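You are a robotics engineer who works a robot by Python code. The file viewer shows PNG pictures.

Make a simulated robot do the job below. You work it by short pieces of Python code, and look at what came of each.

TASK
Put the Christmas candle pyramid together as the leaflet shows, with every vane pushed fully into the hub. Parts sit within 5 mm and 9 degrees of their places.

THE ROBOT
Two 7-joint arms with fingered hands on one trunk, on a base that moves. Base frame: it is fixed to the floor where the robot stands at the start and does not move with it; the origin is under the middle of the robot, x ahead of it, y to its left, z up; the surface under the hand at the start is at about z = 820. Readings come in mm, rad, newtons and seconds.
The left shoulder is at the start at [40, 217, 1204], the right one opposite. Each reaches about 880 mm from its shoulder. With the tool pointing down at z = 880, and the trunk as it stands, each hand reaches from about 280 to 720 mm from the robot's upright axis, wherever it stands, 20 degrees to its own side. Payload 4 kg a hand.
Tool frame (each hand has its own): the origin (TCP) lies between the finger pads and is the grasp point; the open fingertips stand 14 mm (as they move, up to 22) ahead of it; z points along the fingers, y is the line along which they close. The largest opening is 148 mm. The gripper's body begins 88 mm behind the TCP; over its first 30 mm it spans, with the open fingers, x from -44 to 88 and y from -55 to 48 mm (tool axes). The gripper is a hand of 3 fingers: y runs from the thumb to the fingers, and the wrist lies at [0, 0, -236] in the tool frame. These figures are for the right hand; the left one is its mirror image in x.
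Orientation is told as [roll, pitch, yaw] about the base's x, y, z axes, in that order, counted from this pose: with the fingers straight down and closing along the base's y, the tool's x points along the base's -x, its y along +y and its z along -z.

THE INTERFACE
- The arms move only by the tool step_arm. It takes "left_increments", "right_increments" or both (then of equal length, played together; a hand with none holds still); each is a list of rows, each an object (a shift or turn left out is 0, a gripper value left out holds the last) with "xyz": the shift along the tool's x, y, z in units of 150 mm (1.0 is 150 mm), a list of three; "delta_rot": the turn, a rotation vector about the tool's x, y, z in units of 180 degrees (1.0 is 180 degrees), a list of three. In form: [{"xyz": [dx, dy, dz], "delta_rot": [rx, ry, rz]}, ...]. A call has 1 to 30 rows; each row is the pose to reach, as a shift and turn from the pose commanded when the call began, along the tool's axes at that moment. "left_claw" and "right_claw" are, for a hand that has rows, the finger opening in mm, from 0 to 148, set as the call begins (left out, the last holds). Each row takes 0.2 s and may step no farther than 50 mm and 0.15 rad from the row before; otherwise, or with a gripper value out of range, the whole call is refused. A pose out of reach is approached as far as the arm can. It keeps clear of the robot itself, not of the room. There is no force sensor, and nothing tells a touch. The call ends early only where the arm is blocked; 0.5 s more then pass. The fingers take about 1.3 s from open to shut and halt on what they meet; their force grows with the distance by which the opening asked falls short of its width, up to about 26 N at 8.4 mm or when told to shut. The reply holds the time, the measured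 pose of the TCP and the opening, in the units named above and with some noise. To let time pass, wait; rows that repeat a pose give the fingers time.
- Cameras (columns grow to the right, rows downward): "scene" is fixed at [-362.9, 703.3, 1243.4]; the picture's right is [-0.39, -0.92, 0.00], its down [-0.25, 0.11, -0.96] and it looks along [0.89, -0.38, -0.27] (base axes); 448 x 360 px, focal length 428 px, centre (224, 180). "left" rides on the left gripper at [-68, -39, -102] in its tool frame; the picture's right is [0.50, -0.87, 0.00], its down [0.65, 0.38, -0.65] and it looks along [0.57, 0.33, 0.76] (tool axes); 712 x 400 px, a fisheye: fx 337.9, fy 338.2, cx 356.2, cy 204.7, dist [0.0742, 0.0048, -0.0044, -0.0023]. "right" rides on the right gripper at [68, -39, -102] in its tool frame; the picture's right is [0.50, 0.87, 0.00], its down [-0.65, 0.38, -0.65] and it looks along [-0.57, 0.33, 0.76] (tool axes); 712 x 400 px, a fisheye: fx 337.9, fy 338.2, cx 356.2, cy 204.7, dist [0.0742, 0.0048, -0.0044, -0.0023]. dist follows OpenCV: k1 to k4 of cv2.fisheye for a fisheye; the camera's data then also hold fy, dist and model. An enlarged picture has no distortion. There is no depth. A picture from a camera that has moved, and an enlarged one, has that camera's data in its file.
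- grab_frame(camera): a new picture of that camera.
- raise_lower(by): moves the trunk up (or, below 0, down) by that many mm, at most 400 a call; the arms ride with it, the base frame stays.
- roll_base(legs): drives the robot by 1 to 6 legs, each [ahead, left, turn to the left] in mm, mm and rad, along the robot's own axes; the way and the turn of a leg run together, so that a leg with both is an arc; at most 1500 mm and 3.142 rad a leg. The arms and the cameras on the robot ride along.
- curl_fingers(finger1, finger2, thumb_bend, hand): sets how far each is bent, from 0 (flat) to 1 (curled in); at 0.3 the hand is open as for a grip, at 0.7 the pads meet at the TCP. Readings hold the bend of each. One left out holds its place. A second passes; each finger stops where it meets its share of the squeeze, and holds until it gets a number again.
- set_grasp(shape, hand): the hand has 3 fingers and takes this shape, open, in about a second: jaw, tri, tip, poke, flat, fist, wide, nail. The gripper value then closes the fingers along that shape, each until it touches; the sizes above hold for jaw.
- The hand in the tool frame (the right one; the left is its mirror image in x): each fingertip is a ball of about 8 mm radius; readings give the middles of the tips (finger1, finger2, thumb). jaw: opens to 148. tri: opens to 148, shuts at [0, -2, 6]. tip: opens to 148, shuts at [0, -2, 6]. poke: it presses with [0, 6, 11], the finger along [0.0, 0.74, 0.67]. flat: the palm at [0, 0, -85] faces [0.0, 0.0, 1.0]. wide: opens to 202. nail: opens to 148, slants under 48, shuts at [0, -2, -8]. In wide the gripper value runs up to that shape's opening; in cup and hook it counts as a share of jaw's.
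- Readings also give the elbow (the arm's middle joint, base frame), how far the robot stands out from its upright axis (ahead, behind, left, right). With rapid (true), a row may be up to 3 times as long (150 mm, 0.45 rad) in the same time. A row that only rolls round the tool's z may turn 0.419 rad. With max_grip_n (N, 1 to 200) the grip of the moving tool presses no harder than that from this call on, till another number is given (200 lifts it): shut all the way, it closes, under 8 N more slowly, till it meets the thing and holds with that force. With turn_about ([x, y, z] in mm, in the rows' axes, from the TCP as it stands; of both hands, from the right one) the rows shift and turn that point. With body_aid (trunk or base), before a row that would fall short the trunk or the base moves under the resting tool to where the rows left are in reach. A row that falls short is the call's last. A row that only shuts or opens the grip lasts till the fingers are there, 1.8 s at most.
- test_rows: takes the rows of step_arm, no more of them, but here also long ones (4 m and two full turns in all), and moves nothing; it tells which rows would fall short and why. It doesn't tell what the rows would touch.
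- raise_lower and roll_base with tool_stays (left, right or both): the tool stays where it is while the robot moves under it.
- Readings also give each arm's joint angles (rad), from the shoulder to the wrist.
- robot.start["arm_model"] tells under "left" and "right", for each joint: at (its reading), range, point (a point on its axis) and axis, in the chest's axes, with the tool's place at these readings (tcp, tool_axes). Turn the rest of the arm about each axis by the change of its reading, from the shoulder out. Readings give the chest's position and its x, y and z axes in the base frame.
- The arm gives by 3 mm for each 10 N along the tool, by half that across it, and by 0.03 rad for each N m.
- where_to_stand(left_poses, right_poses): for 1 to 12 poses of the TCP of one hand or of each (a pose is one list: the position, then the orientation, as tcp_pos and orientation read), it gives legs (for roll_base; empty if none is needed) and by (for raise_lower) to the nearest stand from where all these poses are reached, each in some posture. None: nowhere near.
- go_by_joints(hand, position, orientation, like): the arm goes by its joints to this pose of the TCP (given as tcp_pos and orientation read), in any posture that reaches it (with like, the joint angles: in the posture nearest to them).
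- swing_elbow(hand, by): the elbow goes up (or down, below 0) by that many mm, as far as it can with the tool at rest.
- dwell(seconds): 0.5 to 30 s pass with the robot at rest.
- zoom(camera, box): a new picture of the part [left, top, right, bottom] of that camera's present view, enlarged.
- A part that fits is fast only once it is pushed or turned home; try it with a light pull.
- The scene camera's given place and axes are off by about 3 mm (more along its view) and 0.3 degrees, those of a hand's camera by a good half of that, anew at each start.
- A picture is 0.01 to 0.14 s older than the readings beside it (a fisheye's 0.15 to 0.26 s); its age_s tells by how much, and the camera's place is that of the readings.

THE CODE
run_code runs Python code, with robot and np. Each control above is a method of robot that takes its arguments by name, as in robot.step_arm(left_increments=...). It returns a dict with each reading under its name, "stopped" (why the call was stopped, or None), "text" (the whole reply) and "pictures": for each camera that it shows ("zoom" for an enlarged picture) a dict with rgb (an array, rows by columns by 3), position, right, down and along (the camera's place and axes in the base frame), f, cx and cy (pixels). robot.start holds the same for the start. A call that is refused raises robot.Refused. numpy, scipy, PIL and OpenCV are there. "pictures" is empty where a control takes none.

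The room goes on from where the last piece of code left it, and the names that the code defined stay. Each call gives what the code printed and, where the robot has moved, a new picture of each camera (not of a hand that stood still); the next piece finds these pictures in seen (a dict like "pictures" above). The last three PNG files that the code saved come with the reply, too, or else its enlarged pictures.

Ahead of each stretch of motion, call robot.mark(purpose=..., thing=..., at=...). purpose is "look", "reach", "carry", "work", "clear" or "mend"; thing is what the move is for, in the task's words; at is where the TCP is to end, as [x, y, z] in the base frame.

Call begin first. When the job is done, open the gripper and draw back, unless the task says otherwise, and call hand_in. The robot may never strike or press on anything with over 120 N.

Request:
begin()

```text
The code runs in /workdir/runs/start0.
time: 0.0
left_tcp_pos: [429.9, 141.8, 1083.0]
left_orientation: [0.003, 0.0, 0.002]
left_width: 147.8
left_shape: jaw
left_bend: [0.3, 0.3, 0.3]
left_fingertips: [[-70.9, 40.6, 6.1], [70.5, 41.5, 5.6], [0.0, -82.1, 6.4]]
left_joint angles: [1.792, 0.627, -1.468, 1.984, -2.039, 2.114, -0.909]
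left_elbow: [343.6, 404.1, 1277.3]
right_tcp_pos: [397.0, -214.6, 1077.8]
right_orientation: [0.0, 0.003, 0.001]
right_width: 147.9
right_shape: jaw
right_bend: [0.3, 0.3, 0.3]
right_fingertips: [[71.4, 40.3, 5.4], [-70.5, 40.4, 5.7], [-0.6, -82.2, 6.1]]
right_joint angles: [1.655, 0.834, -1.271, 2.14, -2.187, 2.334, 2.054]
right_elbow: [304.0, -467.6, 1235.7]
trunk travel left (down, up): [-375.0, 131.0]
robot x, y, heading: [3.1, 0.0, 0.005]
stands out: [524.0, 276.0, 471.0, 540.0]
chest position: [5.8, -1.7, 1204.2]
chest axes: [[1.0, 0.0, -0.0044], [0.0, 1.0, 0.0004], [0.0044, -0.0004, 1.0]]
at 0 s; pictures: scene, right, left
```

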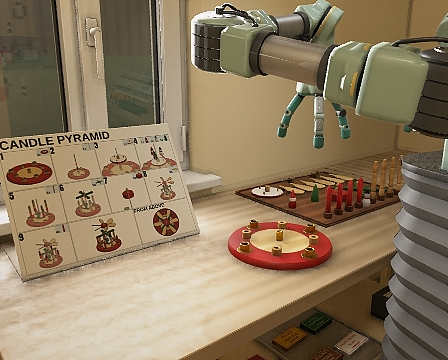

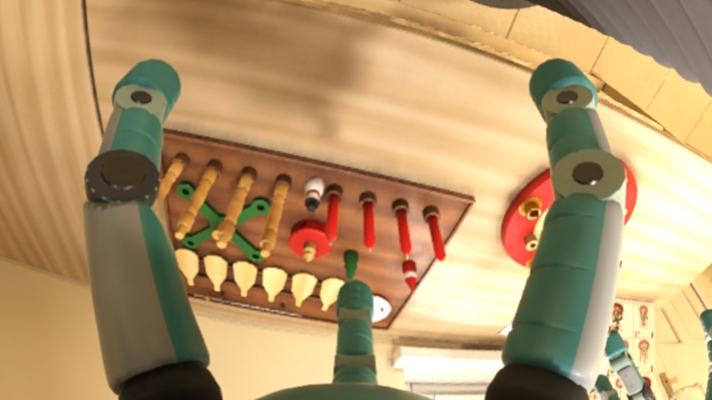

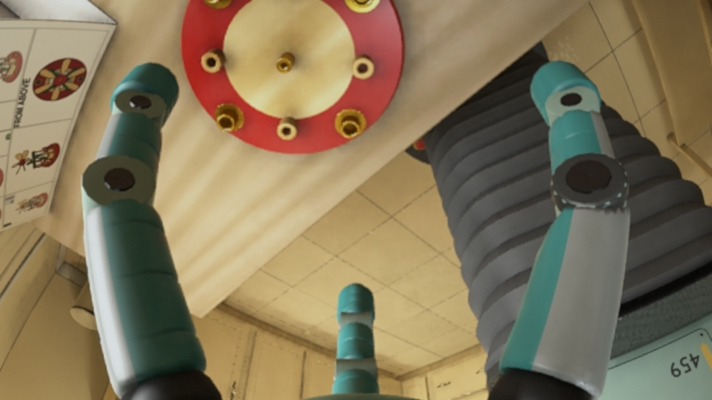

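```python
from PIL import Image
import json
def save(p,name,s=1):
    im=Image.fromarray(p['rgb'])
    if s!=1: im=im.resize((int(im.width*s),int(im.height*s)),Image.LANCZOS)
    im.save(name)
print({k:(v if k not in('pictures',) else list(v.keys())) for k,v in robot.start.items() if k!='text'})
r=robot.zoom(camera='scene',box=[0,120,210,290])
print(r['text'])
p=r['pictures']['zoom']; print({k:(v if k!='rgb' else v.shape) for k,v in p.items()})
save(p,'a.png')
```

```text
{'stopped': None, 'time': 0.0, 'left_tcp_pos': [429.9, 141.8, 1083.0], 'left_orientation': [0.003, 0.0, 0.002], 'left_width': 147.8, 'left_shape': 'jaw', 'left_bend': [0.3, 0.3, 0.3], 'left_fingertips': [[-70.9, 40.6, 6.1], [70.5, 41.5, 5.6], [0.0, -82.1, 6.4]], 'left_joint angles': [1.792, 0.627, -1.468, 1.984, -2.039, 2.114, -0.909], 'left_elbow': [343.6, 404.1, 1277.3], 'right_tcp_pos': [397.0, -214.6, 1077.8], 'right_orientation': [0.0, 0.003, 0.001], 'right_width': 147.9, 'right_shape': 'jaw', 'right_bend': [0.3, 0.3, 0.3], 'right_fingertips': [[71.4, 40.3, 5.4], [-70.5, 40.4, 5.7], [-0.6, -82.2, 6.1]], 'right_joint angles': [1.655, 0.834, -1.271, 2.14, -2.187, 2.334, 2.054], 'right_elbow': [304.0, -467.6, 1235.7], 'trunk travel left (down, up)': [-375.0, 131.0], 'robot x, y, heading': [3.1, 0.0, 0.005], 'stands out': [524.0, 276.0, 471.0, 540.0], 'chest position': [5.8, -1.7, 1204.2], 'chest axes': [[1.0, 0.0, -0.0044], [0.0, 1.0, 0.0004], [0.0044, -0.0004, 1.0]], 'pictures': ['scene', 'right', 'left'], 'arm_model': {'left': {'at': [1.79298, 0.62588, -1.46835, 1.98392, -2.03907, 2.11359, -0.90967], 'range': [[-1.15192, 2.96706], [-0.40143, 2.56563], [-2.56563, 2.56563], [0.03491, 2.51327], [-2.86234, 2.86234], [-2.86234, 2.86234], [-3.00197, 3.00197]], 'point': [[34.7, 146.8, 0.9], [34.7, 217.0,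 0.9], [121.3, 281.2, 20.8], [339.6, 406.7, 74.2], [384.0, 326.6, 94.3], [418.4, 142.7, 120.5], [418.9, 142.7, 65.5]], 'axis': [[0.0, -1.0, 0.0004], [-0.2245, 0.0004, 0.9745], [-0.7897, -0.5859, -0.1818], [0.2818, -0.0833, -0.9559], [-0.1819, 0.9735, -0.1384], [0.5268, 0.684, 0.5046], [-0.0082, -0.0002, 1.0]], 'slides': [False, False, False, False, False, False, False], 'tcp': [420.3, 142.8, -115.2], 'tool_axes': [[-1.0, -0.0011, -0.0082], [-0.0011, 1.0, 0.0002], [0.0082, 0.0002, -1.0]]}, 'right': {'at': [1.65405, 0.83479, -1.27008, 2.13925, -2.1876, 2.33281, 2.0539], 'range': [[-1.15192, 2.96706], [-0.40143, 2.56563], [-2.56563, 2.56563], [0.03491, 2.51327], [-2.86234, 2.86234], [-2.86234, 2.86234], [-3.00197, 3.00197]], 'point': [[34.7, -146.0, 1.0], [34.7, -216.1, 1.1], [108.0, -297.3, 7.5], [299.4, -467.5, 33.3], [346.2, -392.4, 64.5], [386.4, -215.0, 115.3], [386.8, -215.0, 60.3]], 'axis': [[0.0, -1.0, 0.0004], [0.0875, -0.0004, -0.9962], [0.6688, -0.7411, 0.059], [-0.3022, -0.1985, 0.9323], [0.2124, 0.9394, 0.2689], [-0.3987, 0.7666, -0.5033], [0.0075, -0.0002, -1.0]], 'slides': [False, False, False, False, False, False, False], 'tcp': [388.1, -215.0, -120.4], 'tool_axes': [[-1.0, -0.0003, -0.0075], [-0.0003, 1.0, -0.0002], [0.0075, -0.0002, -1.0]]}}}
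2.12 times; it has an f, cx and cy of its own
{'position': array([-362.9,  703.3, 1243.4]), 'right': array([-0.394 , -0.9191,  0.    ]), 'down': array([-0.2455,  0.1052, -0.9637]), 'along': array([ 0.8857, -0.3797, -0.2671]), 'f': 907.4, 'cx': 474.4, 'cy': 127.1, 'age_s': 0.024, 'rgb': (360, 448, 3)}
at 0 s; pictures: a.png
```

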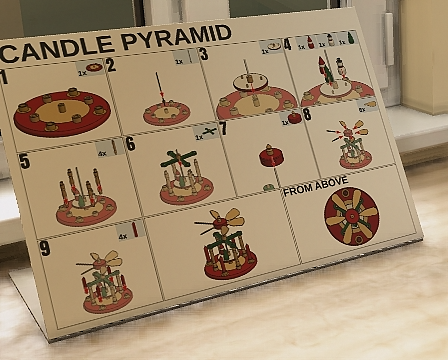

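```python
def Z(cam,box):
    r=robot.zoom(camera=cam,box=box); return r['pictures']['zoom']
def montage(ps,cols,name,s=1):
    ims=[Image.fromarray(p['rgb']) for p in ps]
    w=max(i.width for i in ims);h=max(i.height for i in ims)
    rows=(len(ims)+cols-1)//cols
    M=Image.new('RGB',(w*cols,h*rows))
    for k,i in enumerate(ims): M.paste(i,((k%cols)*w,(k//cols)*h))
    if s!=1: M=M.resize((int(M.width*s),int(M.height*s)),Image.LANCZOS)
    M.save(name)
def zc(cam,cx,cy,w):
    ar=360/448 if cam=='scene' else 400/712
    return Z(cam,[cx-w/2,cy-w*ar/2,cx+w/2,cy+w*ar/2])
ps=[zc('scene',x,y,72) for x,y in [(32,168),(78,163),(120,157),(154,153)]]
montage(ps,2,'a.png',1.6)
ps=[zc('scene',x,y,72) for x,y in [(40,207),(88,200),(126,195),(162,188)]]
montage(ps,2,'b.png',1.6)
ps=[zc('scene',x,y,72) for x,y in [(46,253),(108,236),(163,222)]]
montage(ps,2,'c.png',1.6)
```

```text
Traceback (most recent call last):
  File "code2", line 15, in <module>
    ps=[zc('scene',x,y,72) for x,y in [(32,168),(78,163),(120,157),(154,153)]]
        ~~^^^^^^^^^^^^^^^^
  File "code2", line 14, in zc
    return Z(cam,[cx-w/2,cy-w*ar/2,cx+w/2,cy+w*ar/2])
  File "code2", line 3, in Z
    r=robot.zoom(camera=cam,box=box); return r['pictures']['zoom']
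Refused: -4.0 is not a number from 0 to 448
at 0 s; pictures: none, as the robot has not moved
```

```python
def zc(cam,cx,cy,w):
    W,H=(448,360) if cam=='scene' else (712,400)
    h=w*H/W
    cx=min(max(cx,w/2),W-w/2); cy=min(max(cy,h/2),H-h/2)
    return Z(cam,[cx-w/2,cy-h/2,cx+w/2,cy+h/2])
ps=[zc('scene',x,y,72) for x,y in [(32,168),(78,163),(120,157),(154,153)]]
montage(ps,2,'a.png',1.6)
ps=[zc('scene',x,y,72) for x,y in [(40,207),(88,200),(126,195),(162,188)]]
montage(ps,2,'b.png',1.6)
ps=[zc('scene',x,y,72) for x,y in [(46,253),(108,236),(163,222)]]
montage(ps,2,'c.png',1.6)
```

```text
at 0 s; pictures: a.png, b.png, c.png
```

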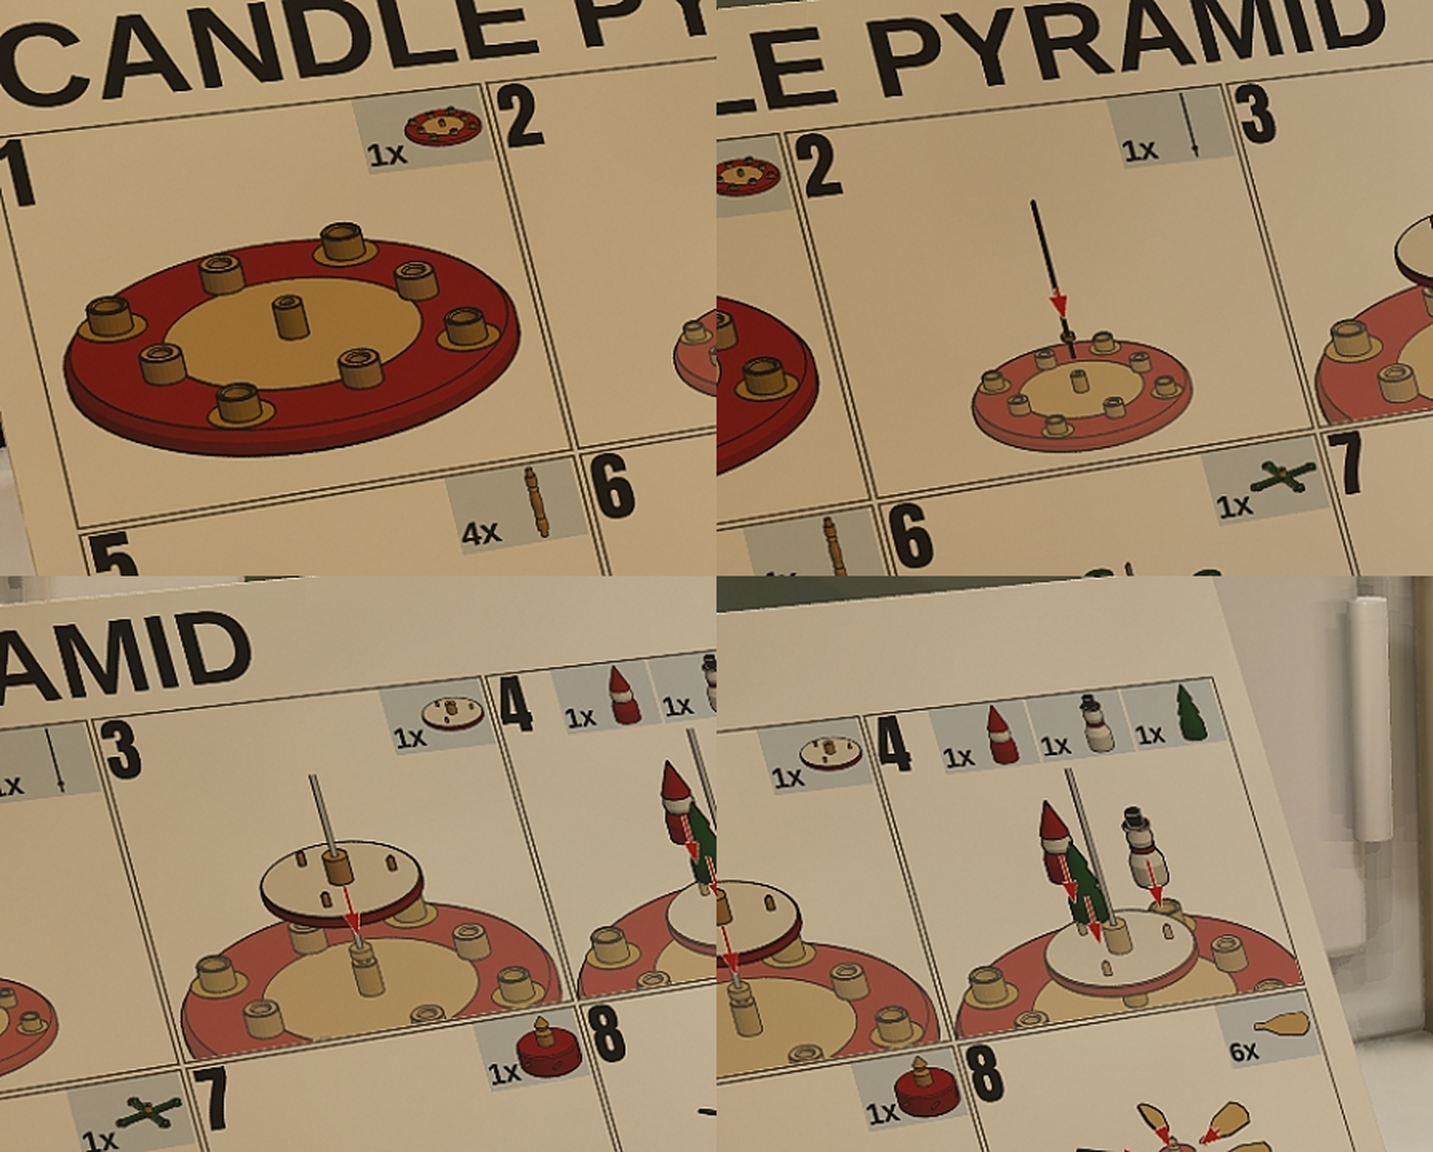

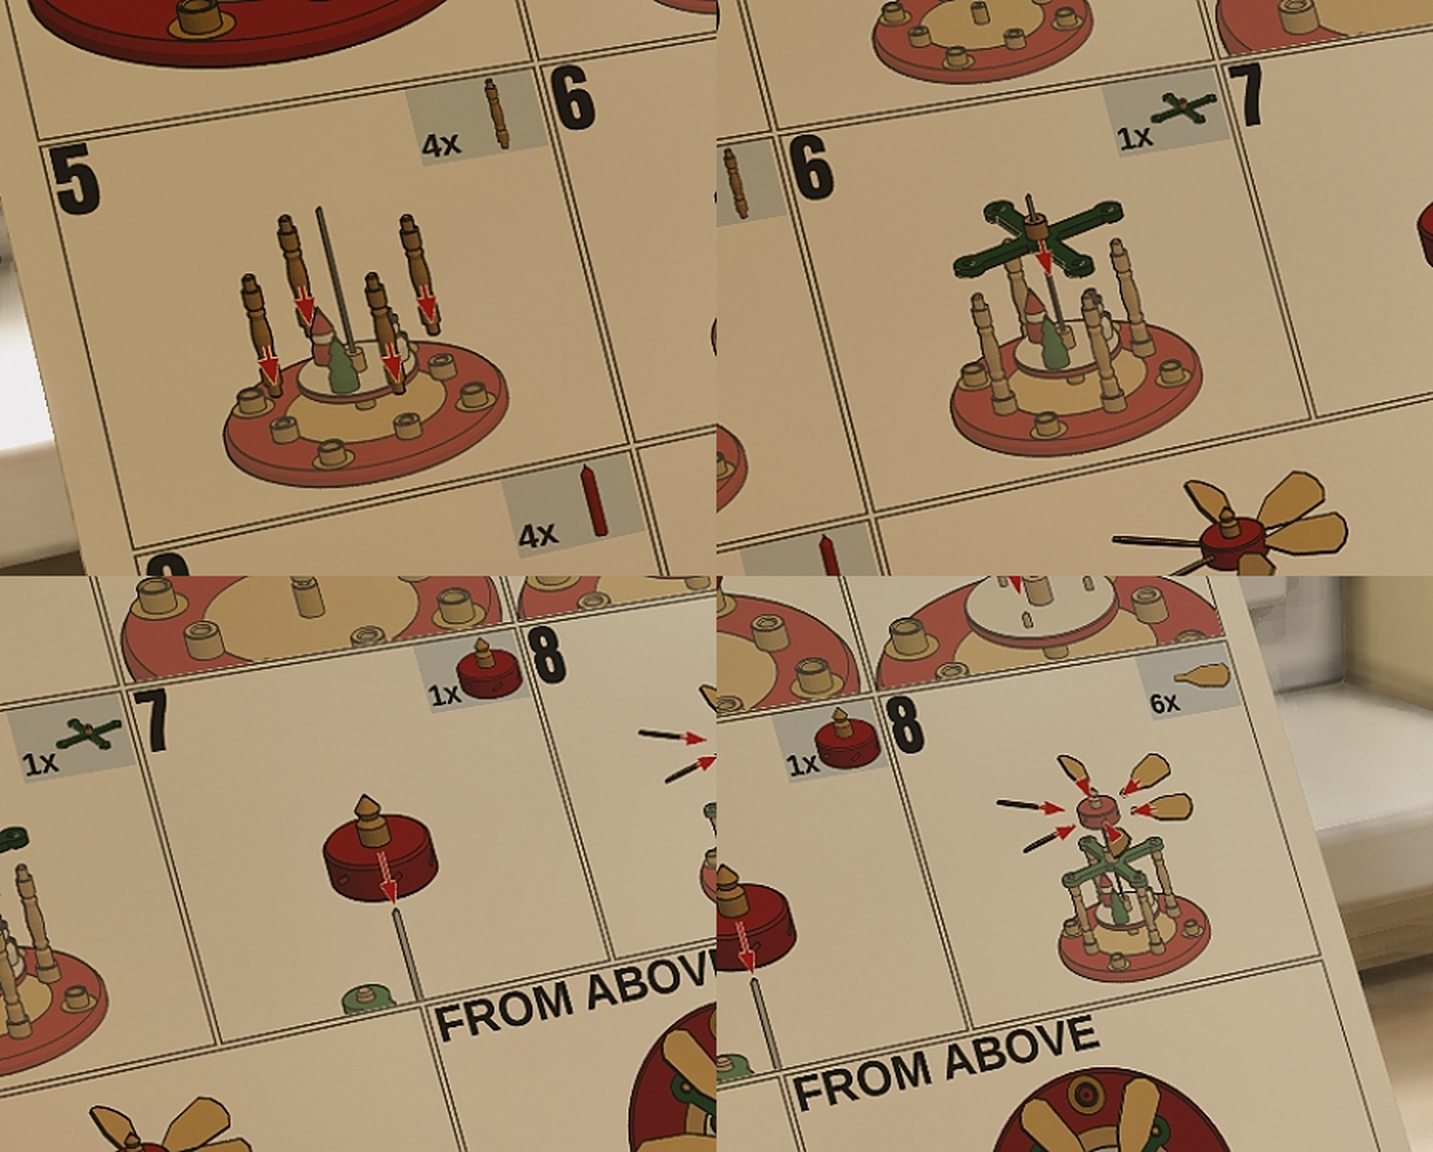

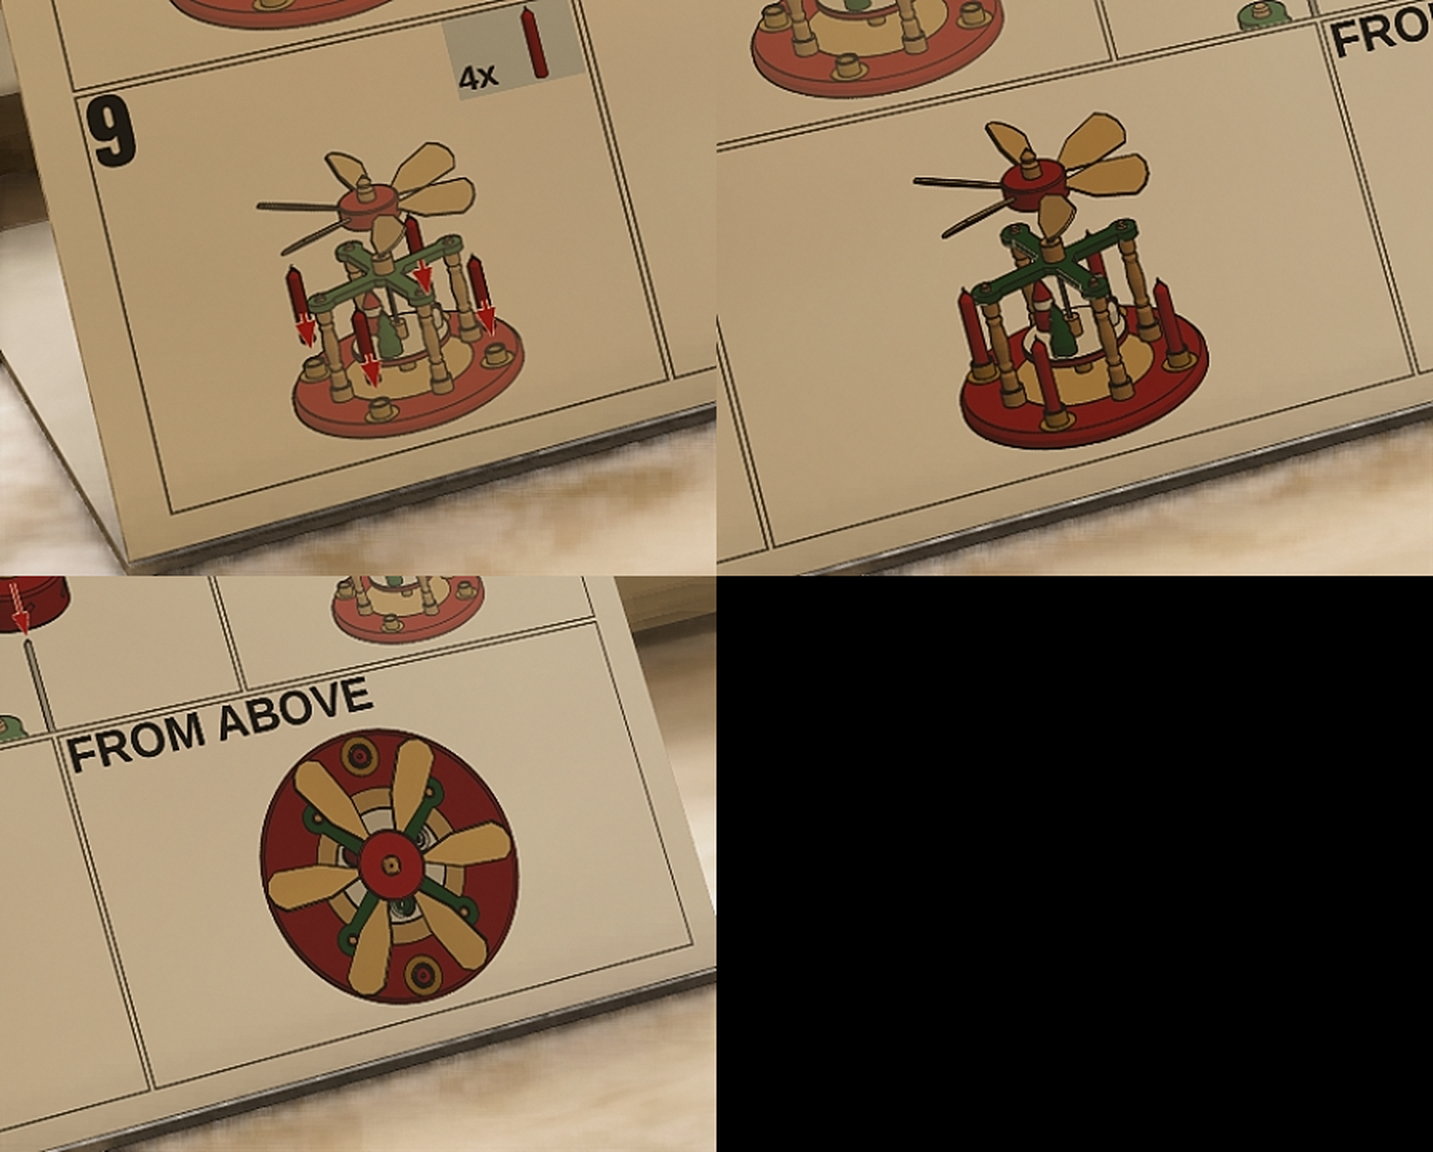

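```python
ps=[zc('scene',x,y,72) for x,y in [(268,194),(320,194),(345,200),(380,185)]]
montage(ps,2,'a.png',1.6)
ps=[zc('scene',280,243,120),zc('scene',320,195,180)]
montage(ps,2,'b.png',1.6)
ps=[zc('right',x,y,180) for x,y in [(225,210),(340,230),(420,240),(230,275),(345,295),(530,220)]]
montage(ps,2,'c.png',1)
```

```text
at 0 s; pictures: a.png, b.png
```

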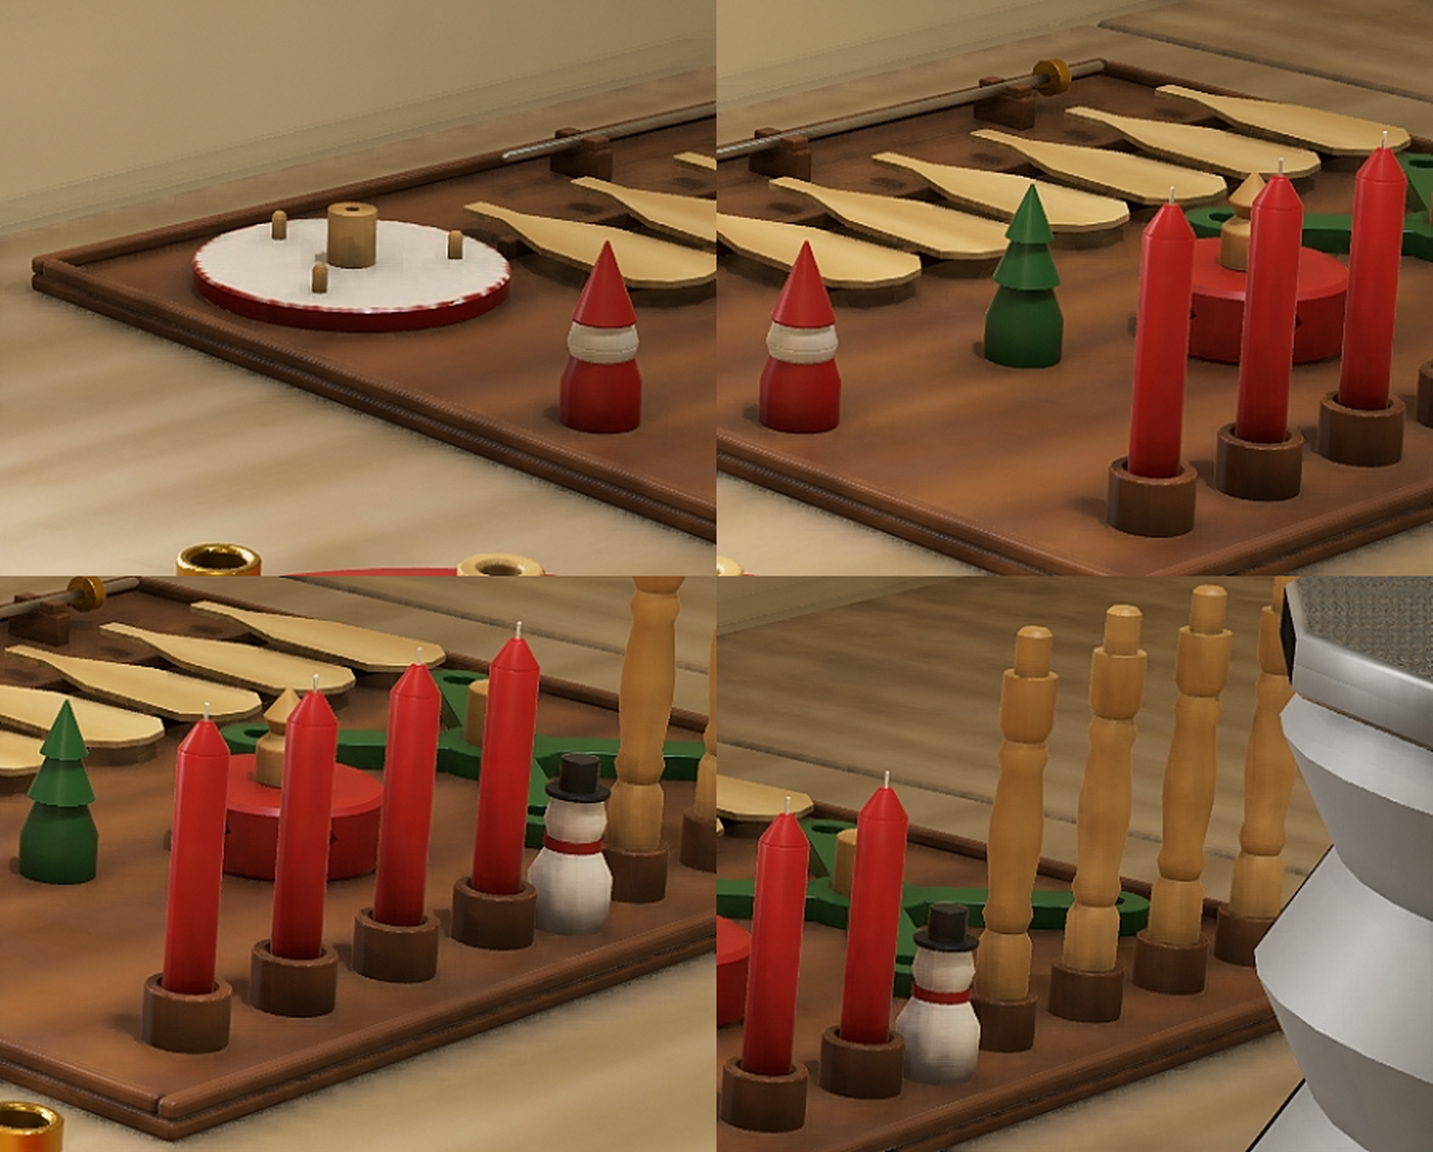

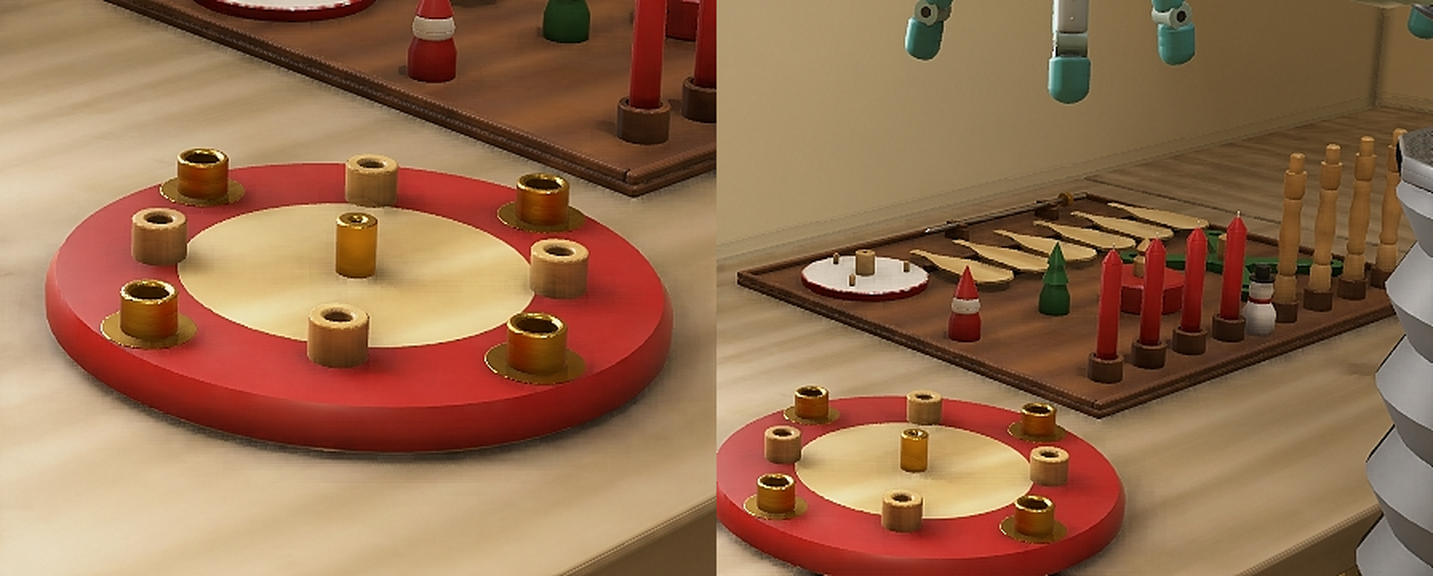

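View /workdir/runs/start0/c.png

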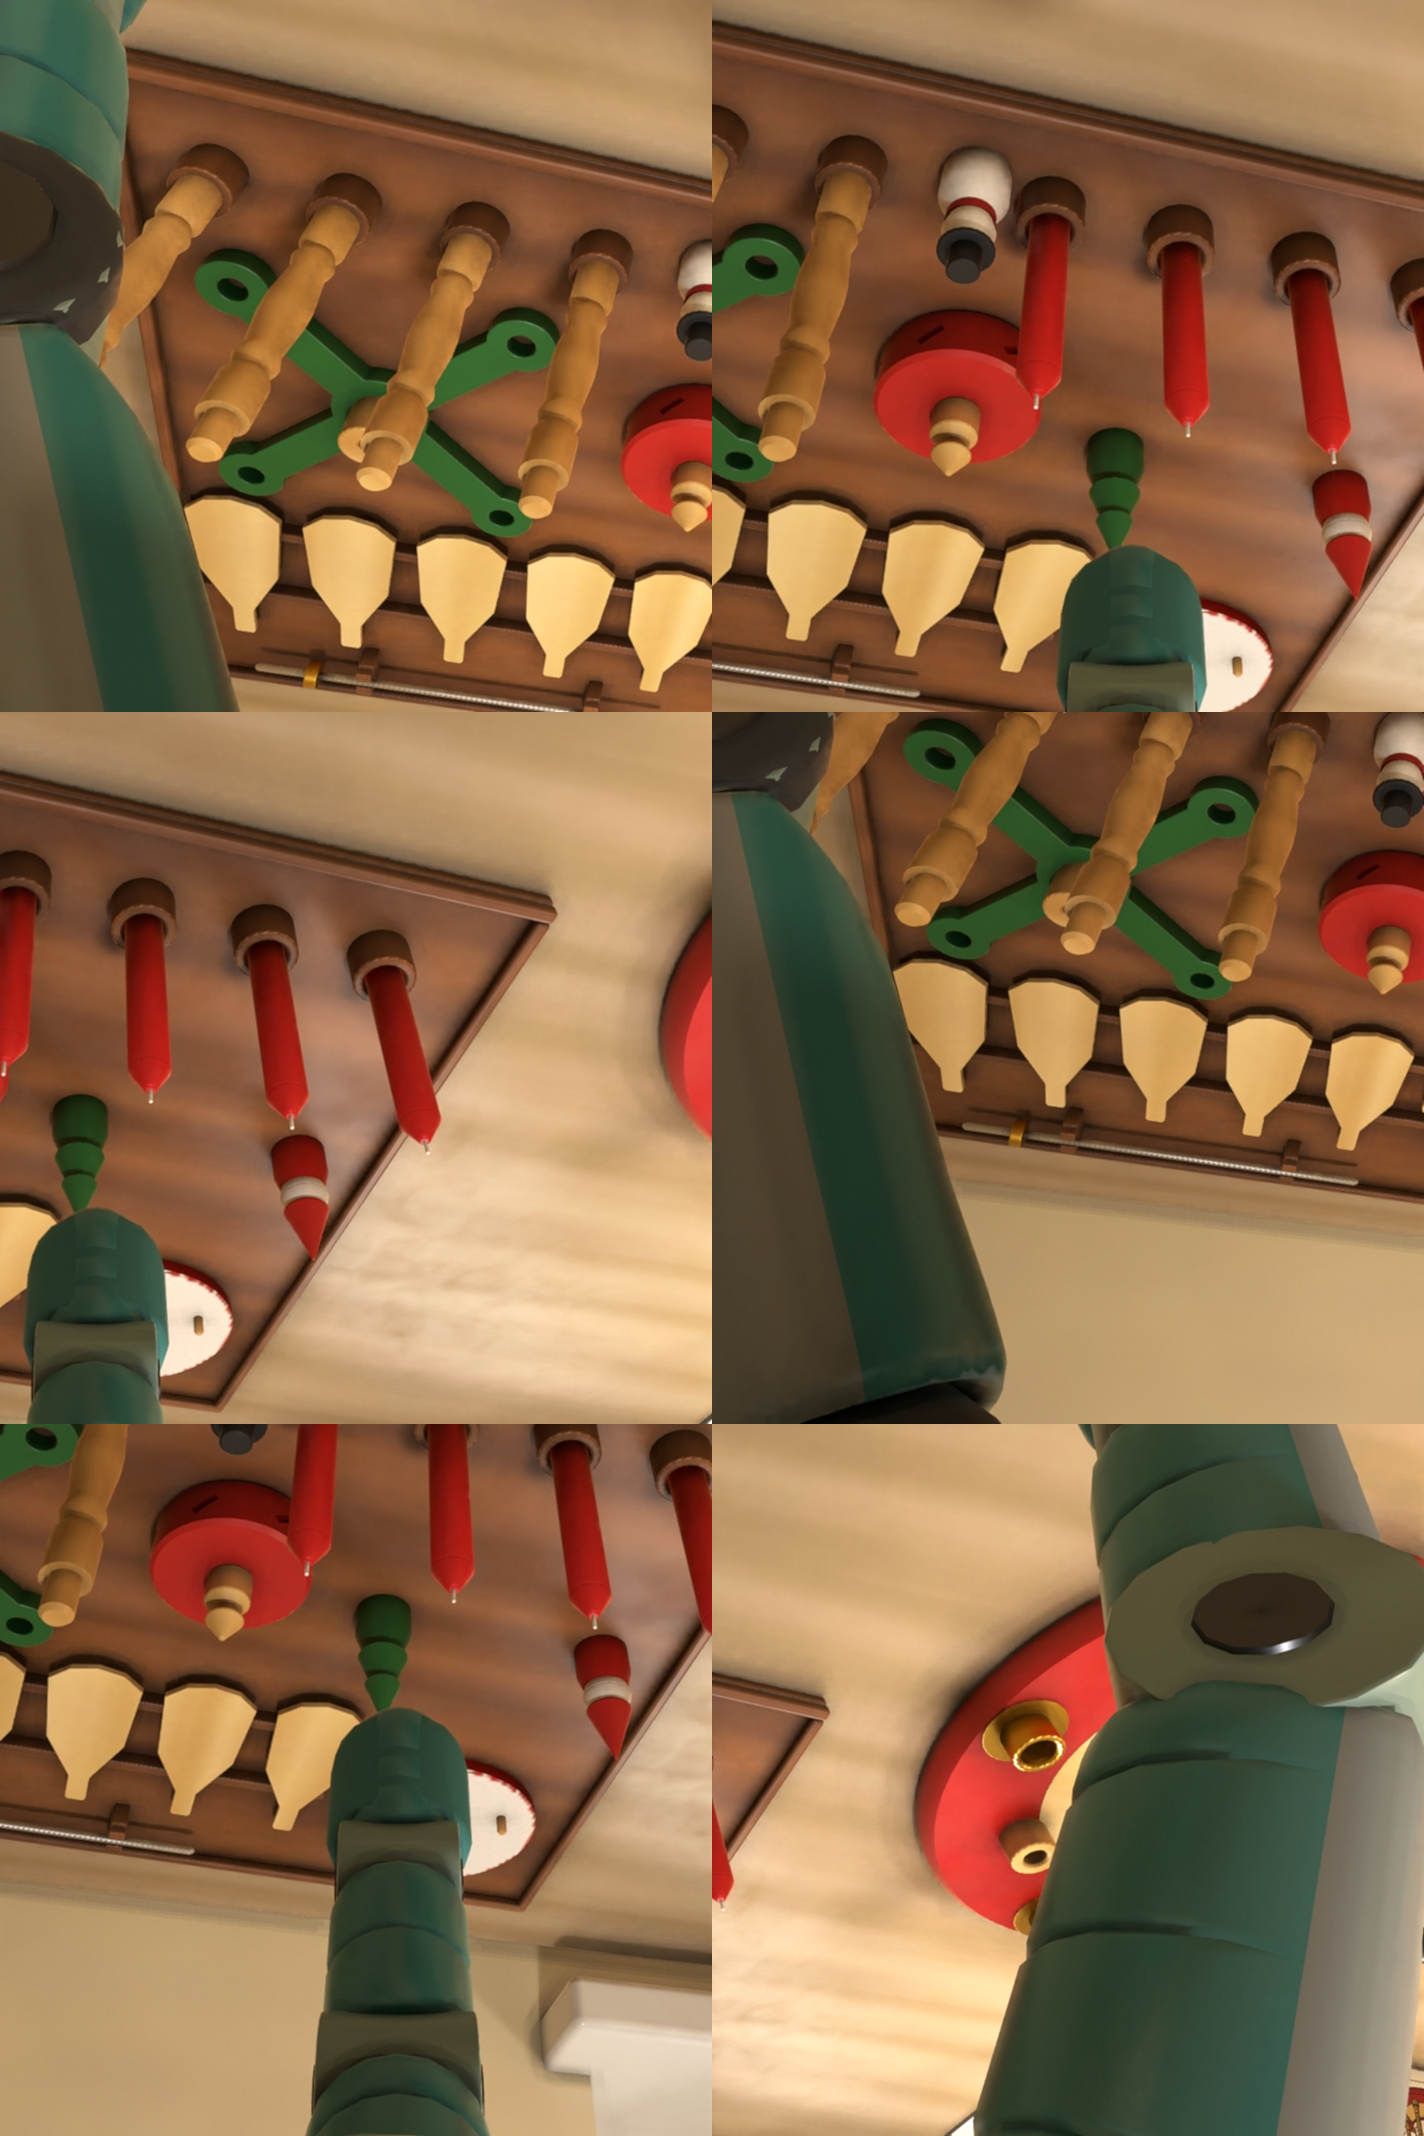

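```python
import cv2, pickle
from scipy.spatial.transform import Rotation as Rot
from scipy.optimize import least_squares
from PIL import ImageDraw
np.set_printoptions(precision=2,suppress=True,linewidth=160)
def info(p): return {k:(v if k!='rgb' else v.shape) for k,v in p.items()}
print(info(ps[0])); print(info(robot.start['pictures']['right']))
def camR(p): return np.array([p['right'],p['down'],p['along']],float)
def proj(p,X):
    X=np.atleast_2d(np.array(X,float)); c=(X-p['position'])@camR(p).T
    if p.get('dist') is not None:
        k=p['dist']; r=np.hypot(c[:,0],c[:,1]); th=np.arctan2(r,c[:,2])
        td=th*(1+k[0]*th**2+k[1]*th**4+k[2]*th**6+k[3]*th**8); s=td/np.maximum(r,1e-9)
        return np.c_[p['f']*c[:,0]*s+p['cx'],p.get('fy',p['f'])*c[:,1]*s+p['cy']]
    return np.c_[p['f']*c[:,0]/c[:,2]+p['cx'],p['f']*c[:,1]/c[:,2]+p['cy']]
def ray(p,u,v):
    x=(u-p['cx'])/p['f']; y=(v-p['cy'])/p.get('fy',p['f'])
    if p.get('dist') is not None:
        k=p['dist']; td=np.hypot(x,y); th=td
        for _ in range(20): th=td/(1+k[0]*th**2+k[1]*th**4+k[2]*th**6+k[3]*th**8)
        d=np.array([x/td*np.sin(th),y/td*np.sin(th),np.cos(th)])
    else: d=np.array([x,y,1.])
    d=d@camR(p); return np.array(p['position'],float),d/np.linalg.norm(d)
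def onz(p,u,v,z):
    o,d=ray(p,u,v); return o+d*(z-o[2])/d[2]
def tri(*obs):
    A=np.zeros((3,3));b=np.zeros(3);rs=[]
    for p,u,v in obs:
        o,d=ray(p,u,v); M=np.eye(3)-np.outer(d,d); A+=M;b+=M@o; rs.append((o,M))
    X=np.linalg.solve(A,b); return X,np.array([np.linalg.norm(M@(X-o)) for o,M in rs])
def topview(p,z,x0,x1,y0,y1,s=2):
    # rows: x descending ; cols: y descending
    xs=np.arange(x1,x0,-1/s); ys=np.arange(y1,y0,-1/s)
    YY,XX=np.meshgrid(ys,xs); P=np.c_[XX.ravel(),YY.ravel(),np.full(XX.size,z)]
    uv=proj(p,P).astype(np.float32)-0.5
    return cv2.remap(p['rgb'],uv[:,0].reshape(XX.shape),uv[:,1].reshape(XX.shape),cv2.INTER_CUBIC)
def grid(im,x0,x1,y0,y1,s,step=50):
    im=Image.fromarray(im); d=ImageDraw.Draw(im)
    for x in range(int(np.ceil(x0/step)*step),int(x1)+1,step):
        d.line([(0,(x1-x)*s),(im.width,(x1-x)*s)],fill=(0,255,255)); d.text((2,(x1-x)*s),str(x),fill=(0,0,255))
    for y in range(int(np.ceil(y0/step)*step),int(y1)+1,step):
        d.line([((y1-y)*s,0),((y1-y)*s,im.height)],fill=(0,255,255)); d.text(((y1-y)*s+2,2),str(y),fill=(0,0,255))
    return im
S=robot.start['pictures']
for n,c in zip('abc',['right','left','scene']):
    grid(topview(S[c],826,250,900,-550,450,1.2),250,900,-550,450,1.2).save(n+'.png')
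```

```text
{'position': array([ 330.5, -253.7, 1181.5]), 'right': array([-0.5 ,  0.87,  0.  ]), 'down': array([0.66, 0.38, 0.65]), 'along': array([ 0.57,  0.33, -0.76]), 'f': 1146.5, 'cx': 852.2, 'cy': 335.1, 'age_s': 0.194, 'rgb': (712, 712, 3)}
{'position': array([ 330.5, -253.7, 1181.5]), 'right': array([-0.5 ,  0.87,  0.  ]), 'down': array([0.66, 0.38, 0.65]), 'along': array([ 0.57,  0.33, -0.76]), 'f': 337.9, 'cx': 356.2, 'cy': 204.7, 'fy': 338.2, 'dist': array([ 0.07,  0.  , -0.  , -0.  ]), 'model': 'fisheye', 'age_s': 0.194, 'rgb': (400, 712, 3)}
at 0 s; pictures: a.png, b.png, c.png
```

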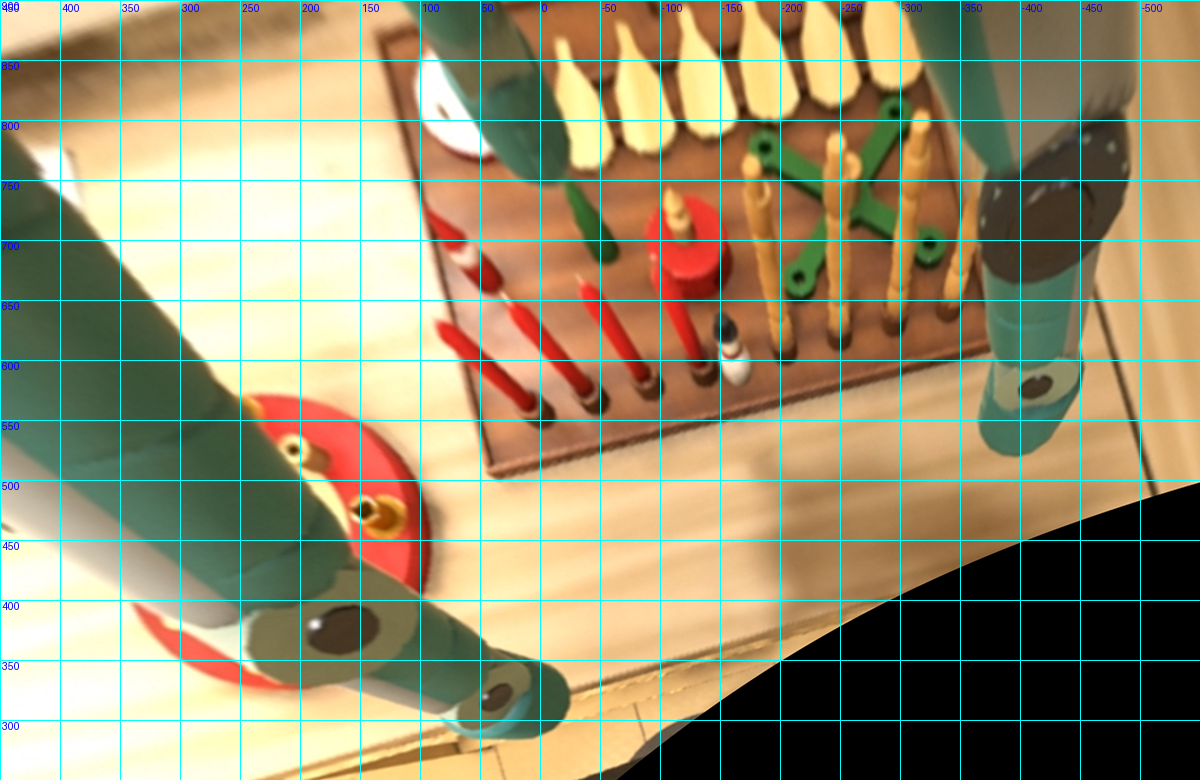

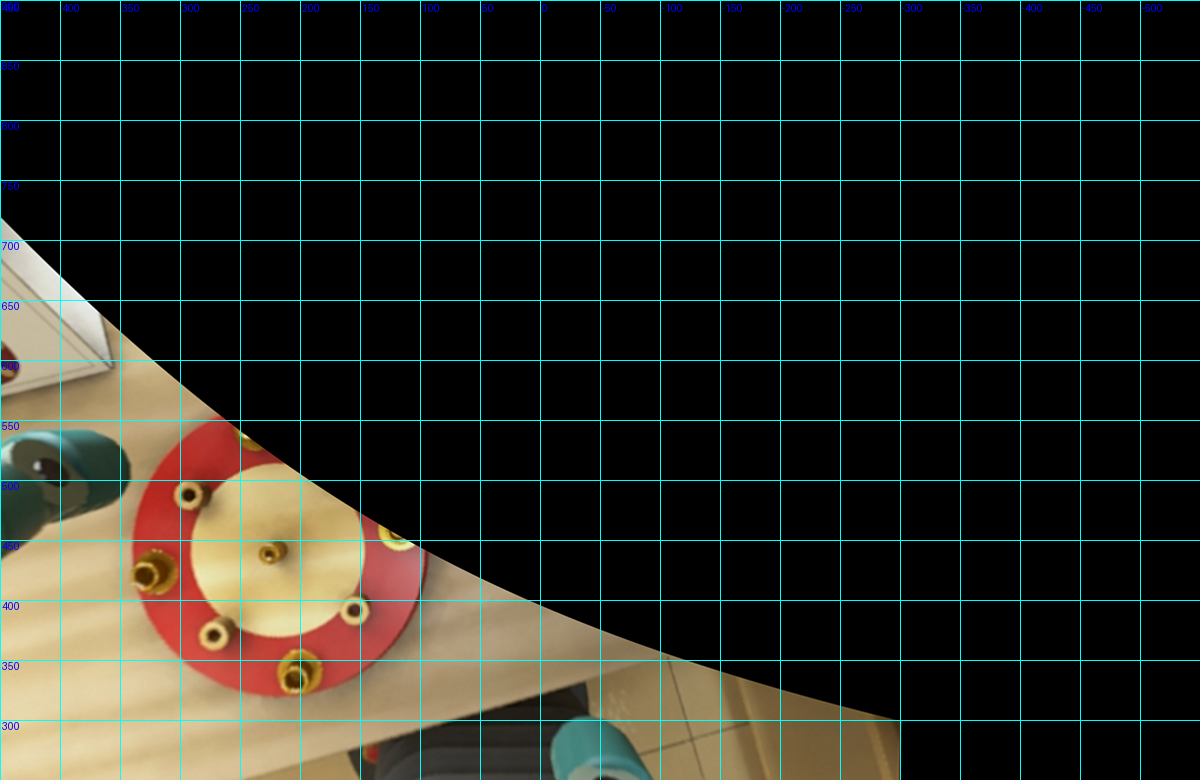

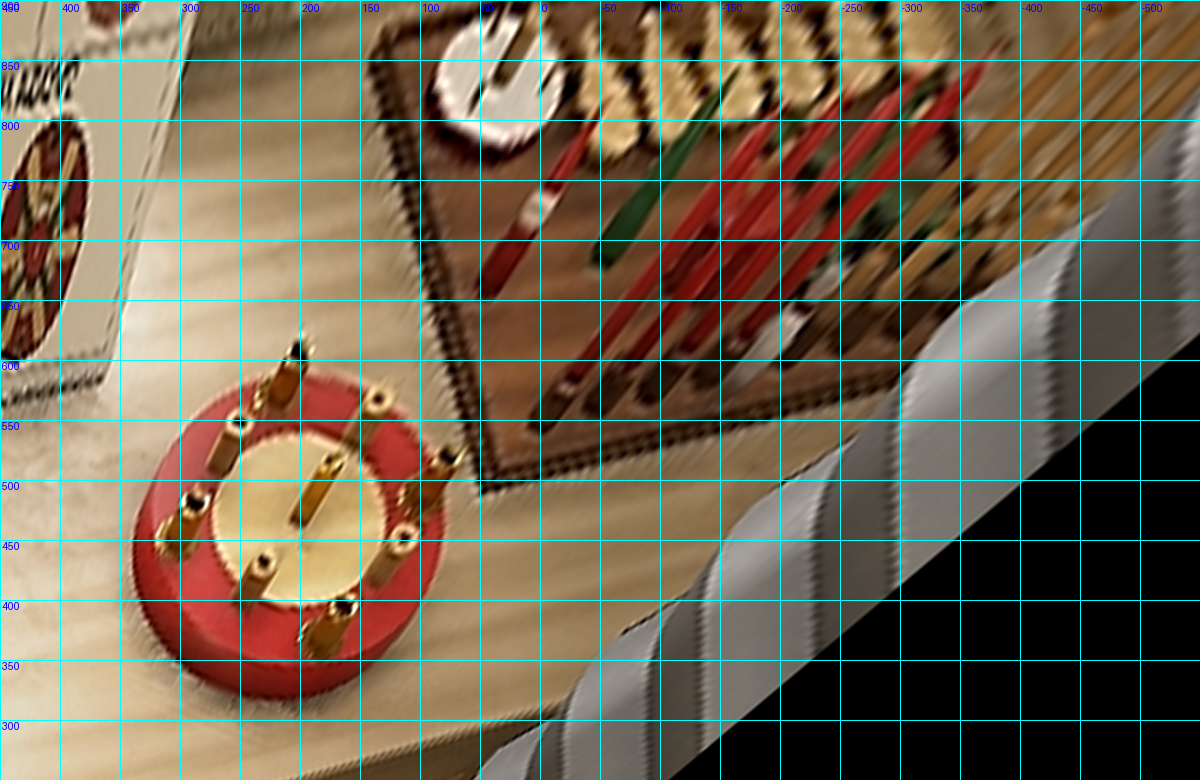

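```python
import time
L=[]
for i in range(8):
    r=robot.grab_frame(camera='left'); L.append(r)
print(L[0]['text'])
print(list(L[0].keys()))
for r in L:
    p=r['pictures']['left']; print(r.get('time'),r.get('left_tcp_pos'),r.get('left_orientation'),p['position'],np.round(p['along'],4).tolist())
```

```text
taken
['stopped', 'text', 'taken', 'pictures']
None None None [ 496.9  101.9 1185.3] [-0.5676, 0.3276, -0.7553]
None None None [ 496.9  101.9 1185.3] [-0.5676, 0.3276, -0.7553]
None None None [ 496.9  101.9 1185.3] [-0.5676, 0.3276, -0.7553]
None None None [ 496.9  101.9 1185.3] [-0.5676, 0.3276, -0.7553]
None None None [ 496.9  101.9 1185.3] [-0.5676, 0.3276, -0.7553]
None None None [ 496.9  101.9 1185.3] [-0.5676, 0.3276, -0.7553]
None None None [ 496.9  101.9 1185.3] [-0.5676, 0.3276, -0.7553]
None None None [ 496.9  101.9 1185.3] [-0.5676, 0.3276, -0.7553]
at 0 s; pictures: none, as the robot has not moved
```

```python
CUR=dict(S)
def zp(cam,X,wmm=None,wpx=None):
    p=CUR[cam]; u,v=proj(p,X)[0]; D=np.linalg.norm(np.array(X)-p['position'])
    W,H=(448,360) if cam=='scene' else (712,400)
    w=wpx if wpx else wmm/D*p['f']
    h=w*H/W if cam=='scene' else w
    w=min(w,W);h=min(h,H)
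    u=min(max(u,w/2),W-w/2); v=min(max(v,h/2),H-h/2)
    return Z(cam,[float(u-w/2),float(v-h/2),float(u+w/2),float(v+h/2)])
def ann(p,s=1,curves=(),pts=(),crop=None,ticks=50,gain=1):
    a=p['rgb']
    if gain!=1: a=(255*(a/255.)**(1/gain)).astype(np.uint8)
    im=Image.fromarray(a); x0=y0=0
    if crop: 
        im=im.crop(crop); x0,y0=crop[:2]
    im=im.resize((int(im.width*s),int(im.height*s)),Image.BICUBIC); d=ImageDraw.Draw(im)
    cols=[(0,255,255),(0,255,0),(255,0,255),(0,80,255)]
    for i,c in enumerate(curves):
        uv=(proj(p,c)-[x0,y0])*s
        d.line([tuple(q) for q in uv],fill=cols[0],width=1)
    for X in pts:
        u,v=(proj(p,X)[0]-[x0,y0])*s
        d.line([(u-5,v),(u+5,v)],fill=cols[1]);d.line([(u,v-5),(u,v+5)],fill=cols[1])
    if ticks:
        for t in range(0,800,ticks):
            if x0<=t: d.line([((t-x0)*s,0),((t-x0)*s,8)],fill=(255,255,255)); d.text(((t-x0)*s+2,8),str(t),fill=(255,255,255))
            if y0<=t: d.line([(0,(t-y0)*s),(8,(t-y0)*s)],fill=(255,255,255)); d.text((10,(t-y0)*s-5),str(t),fill=(255,255,255))
    return im
def show(ims,name,cols=2):
    if not isinstance(ims,list): ims=[ims]
    cols=min(cols,len(ims))
    w=max(i.width for i in ims);h=max(i.height for i in ims)
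    M=Image.new('RGB',(w*cols,h*((len(ims)+cols-1)//cols)))
    for k,i in enumerate(ims): M.paste(i,((k%cols)*w,(k//cols)*h))
    M.save(name)
def circ(c,r,n=(0,0,1),N=48):
    n=np.array(n,float);n/=np.linalg.norm(n)
    a=np.cross(n,[0,1,0] if abs(n[1])<.9 else [1,0,0]);a/=np.linalg.norm(a);b=np.cross(n,a)
    t=np.linspace(0,2*np.pi,N+1); return np.array(c,float)+r*(np.outer(np.cos(t),a)+np.outer(np.sin(t),b))
BL=Z('left',[170,0,410,170]); BS=zp('scene',[445,215,845],wpx=112)
print(info(BL),info(BS))
ann(BL,2).save('a.png'); ann(BS,3).save('b.png')
```

```text
{'position': array([ 496.9,  101.9, 1185.3]), 'right': array([-0.5 , -0.87, -0.  ]), 'down': array([-0.66,  0.38,  0.66]), 'along': array([-0.57,  0.33, -0.76]), 'f': 841.0, 'cx': 562.7, 'cy': 708.7, 'age_s': 0.188, 'rgb': (712, 712, 3)} {'position': array([-362.9,  703.3, 1243.4]), 'right': array([-0.39, -0.92,  0.  ]), 'down': array([-0.25,  0.11, -0.96]), 'along': array([ 0.89, -0.38, -0.27]), 'f': 1714.0, 'cx': 2.0, 'cy': -48.4, 'age_s': 0.024, 'rgb': (360, 448, 3)}
at 0 s; pictures: a.png, b.png
```

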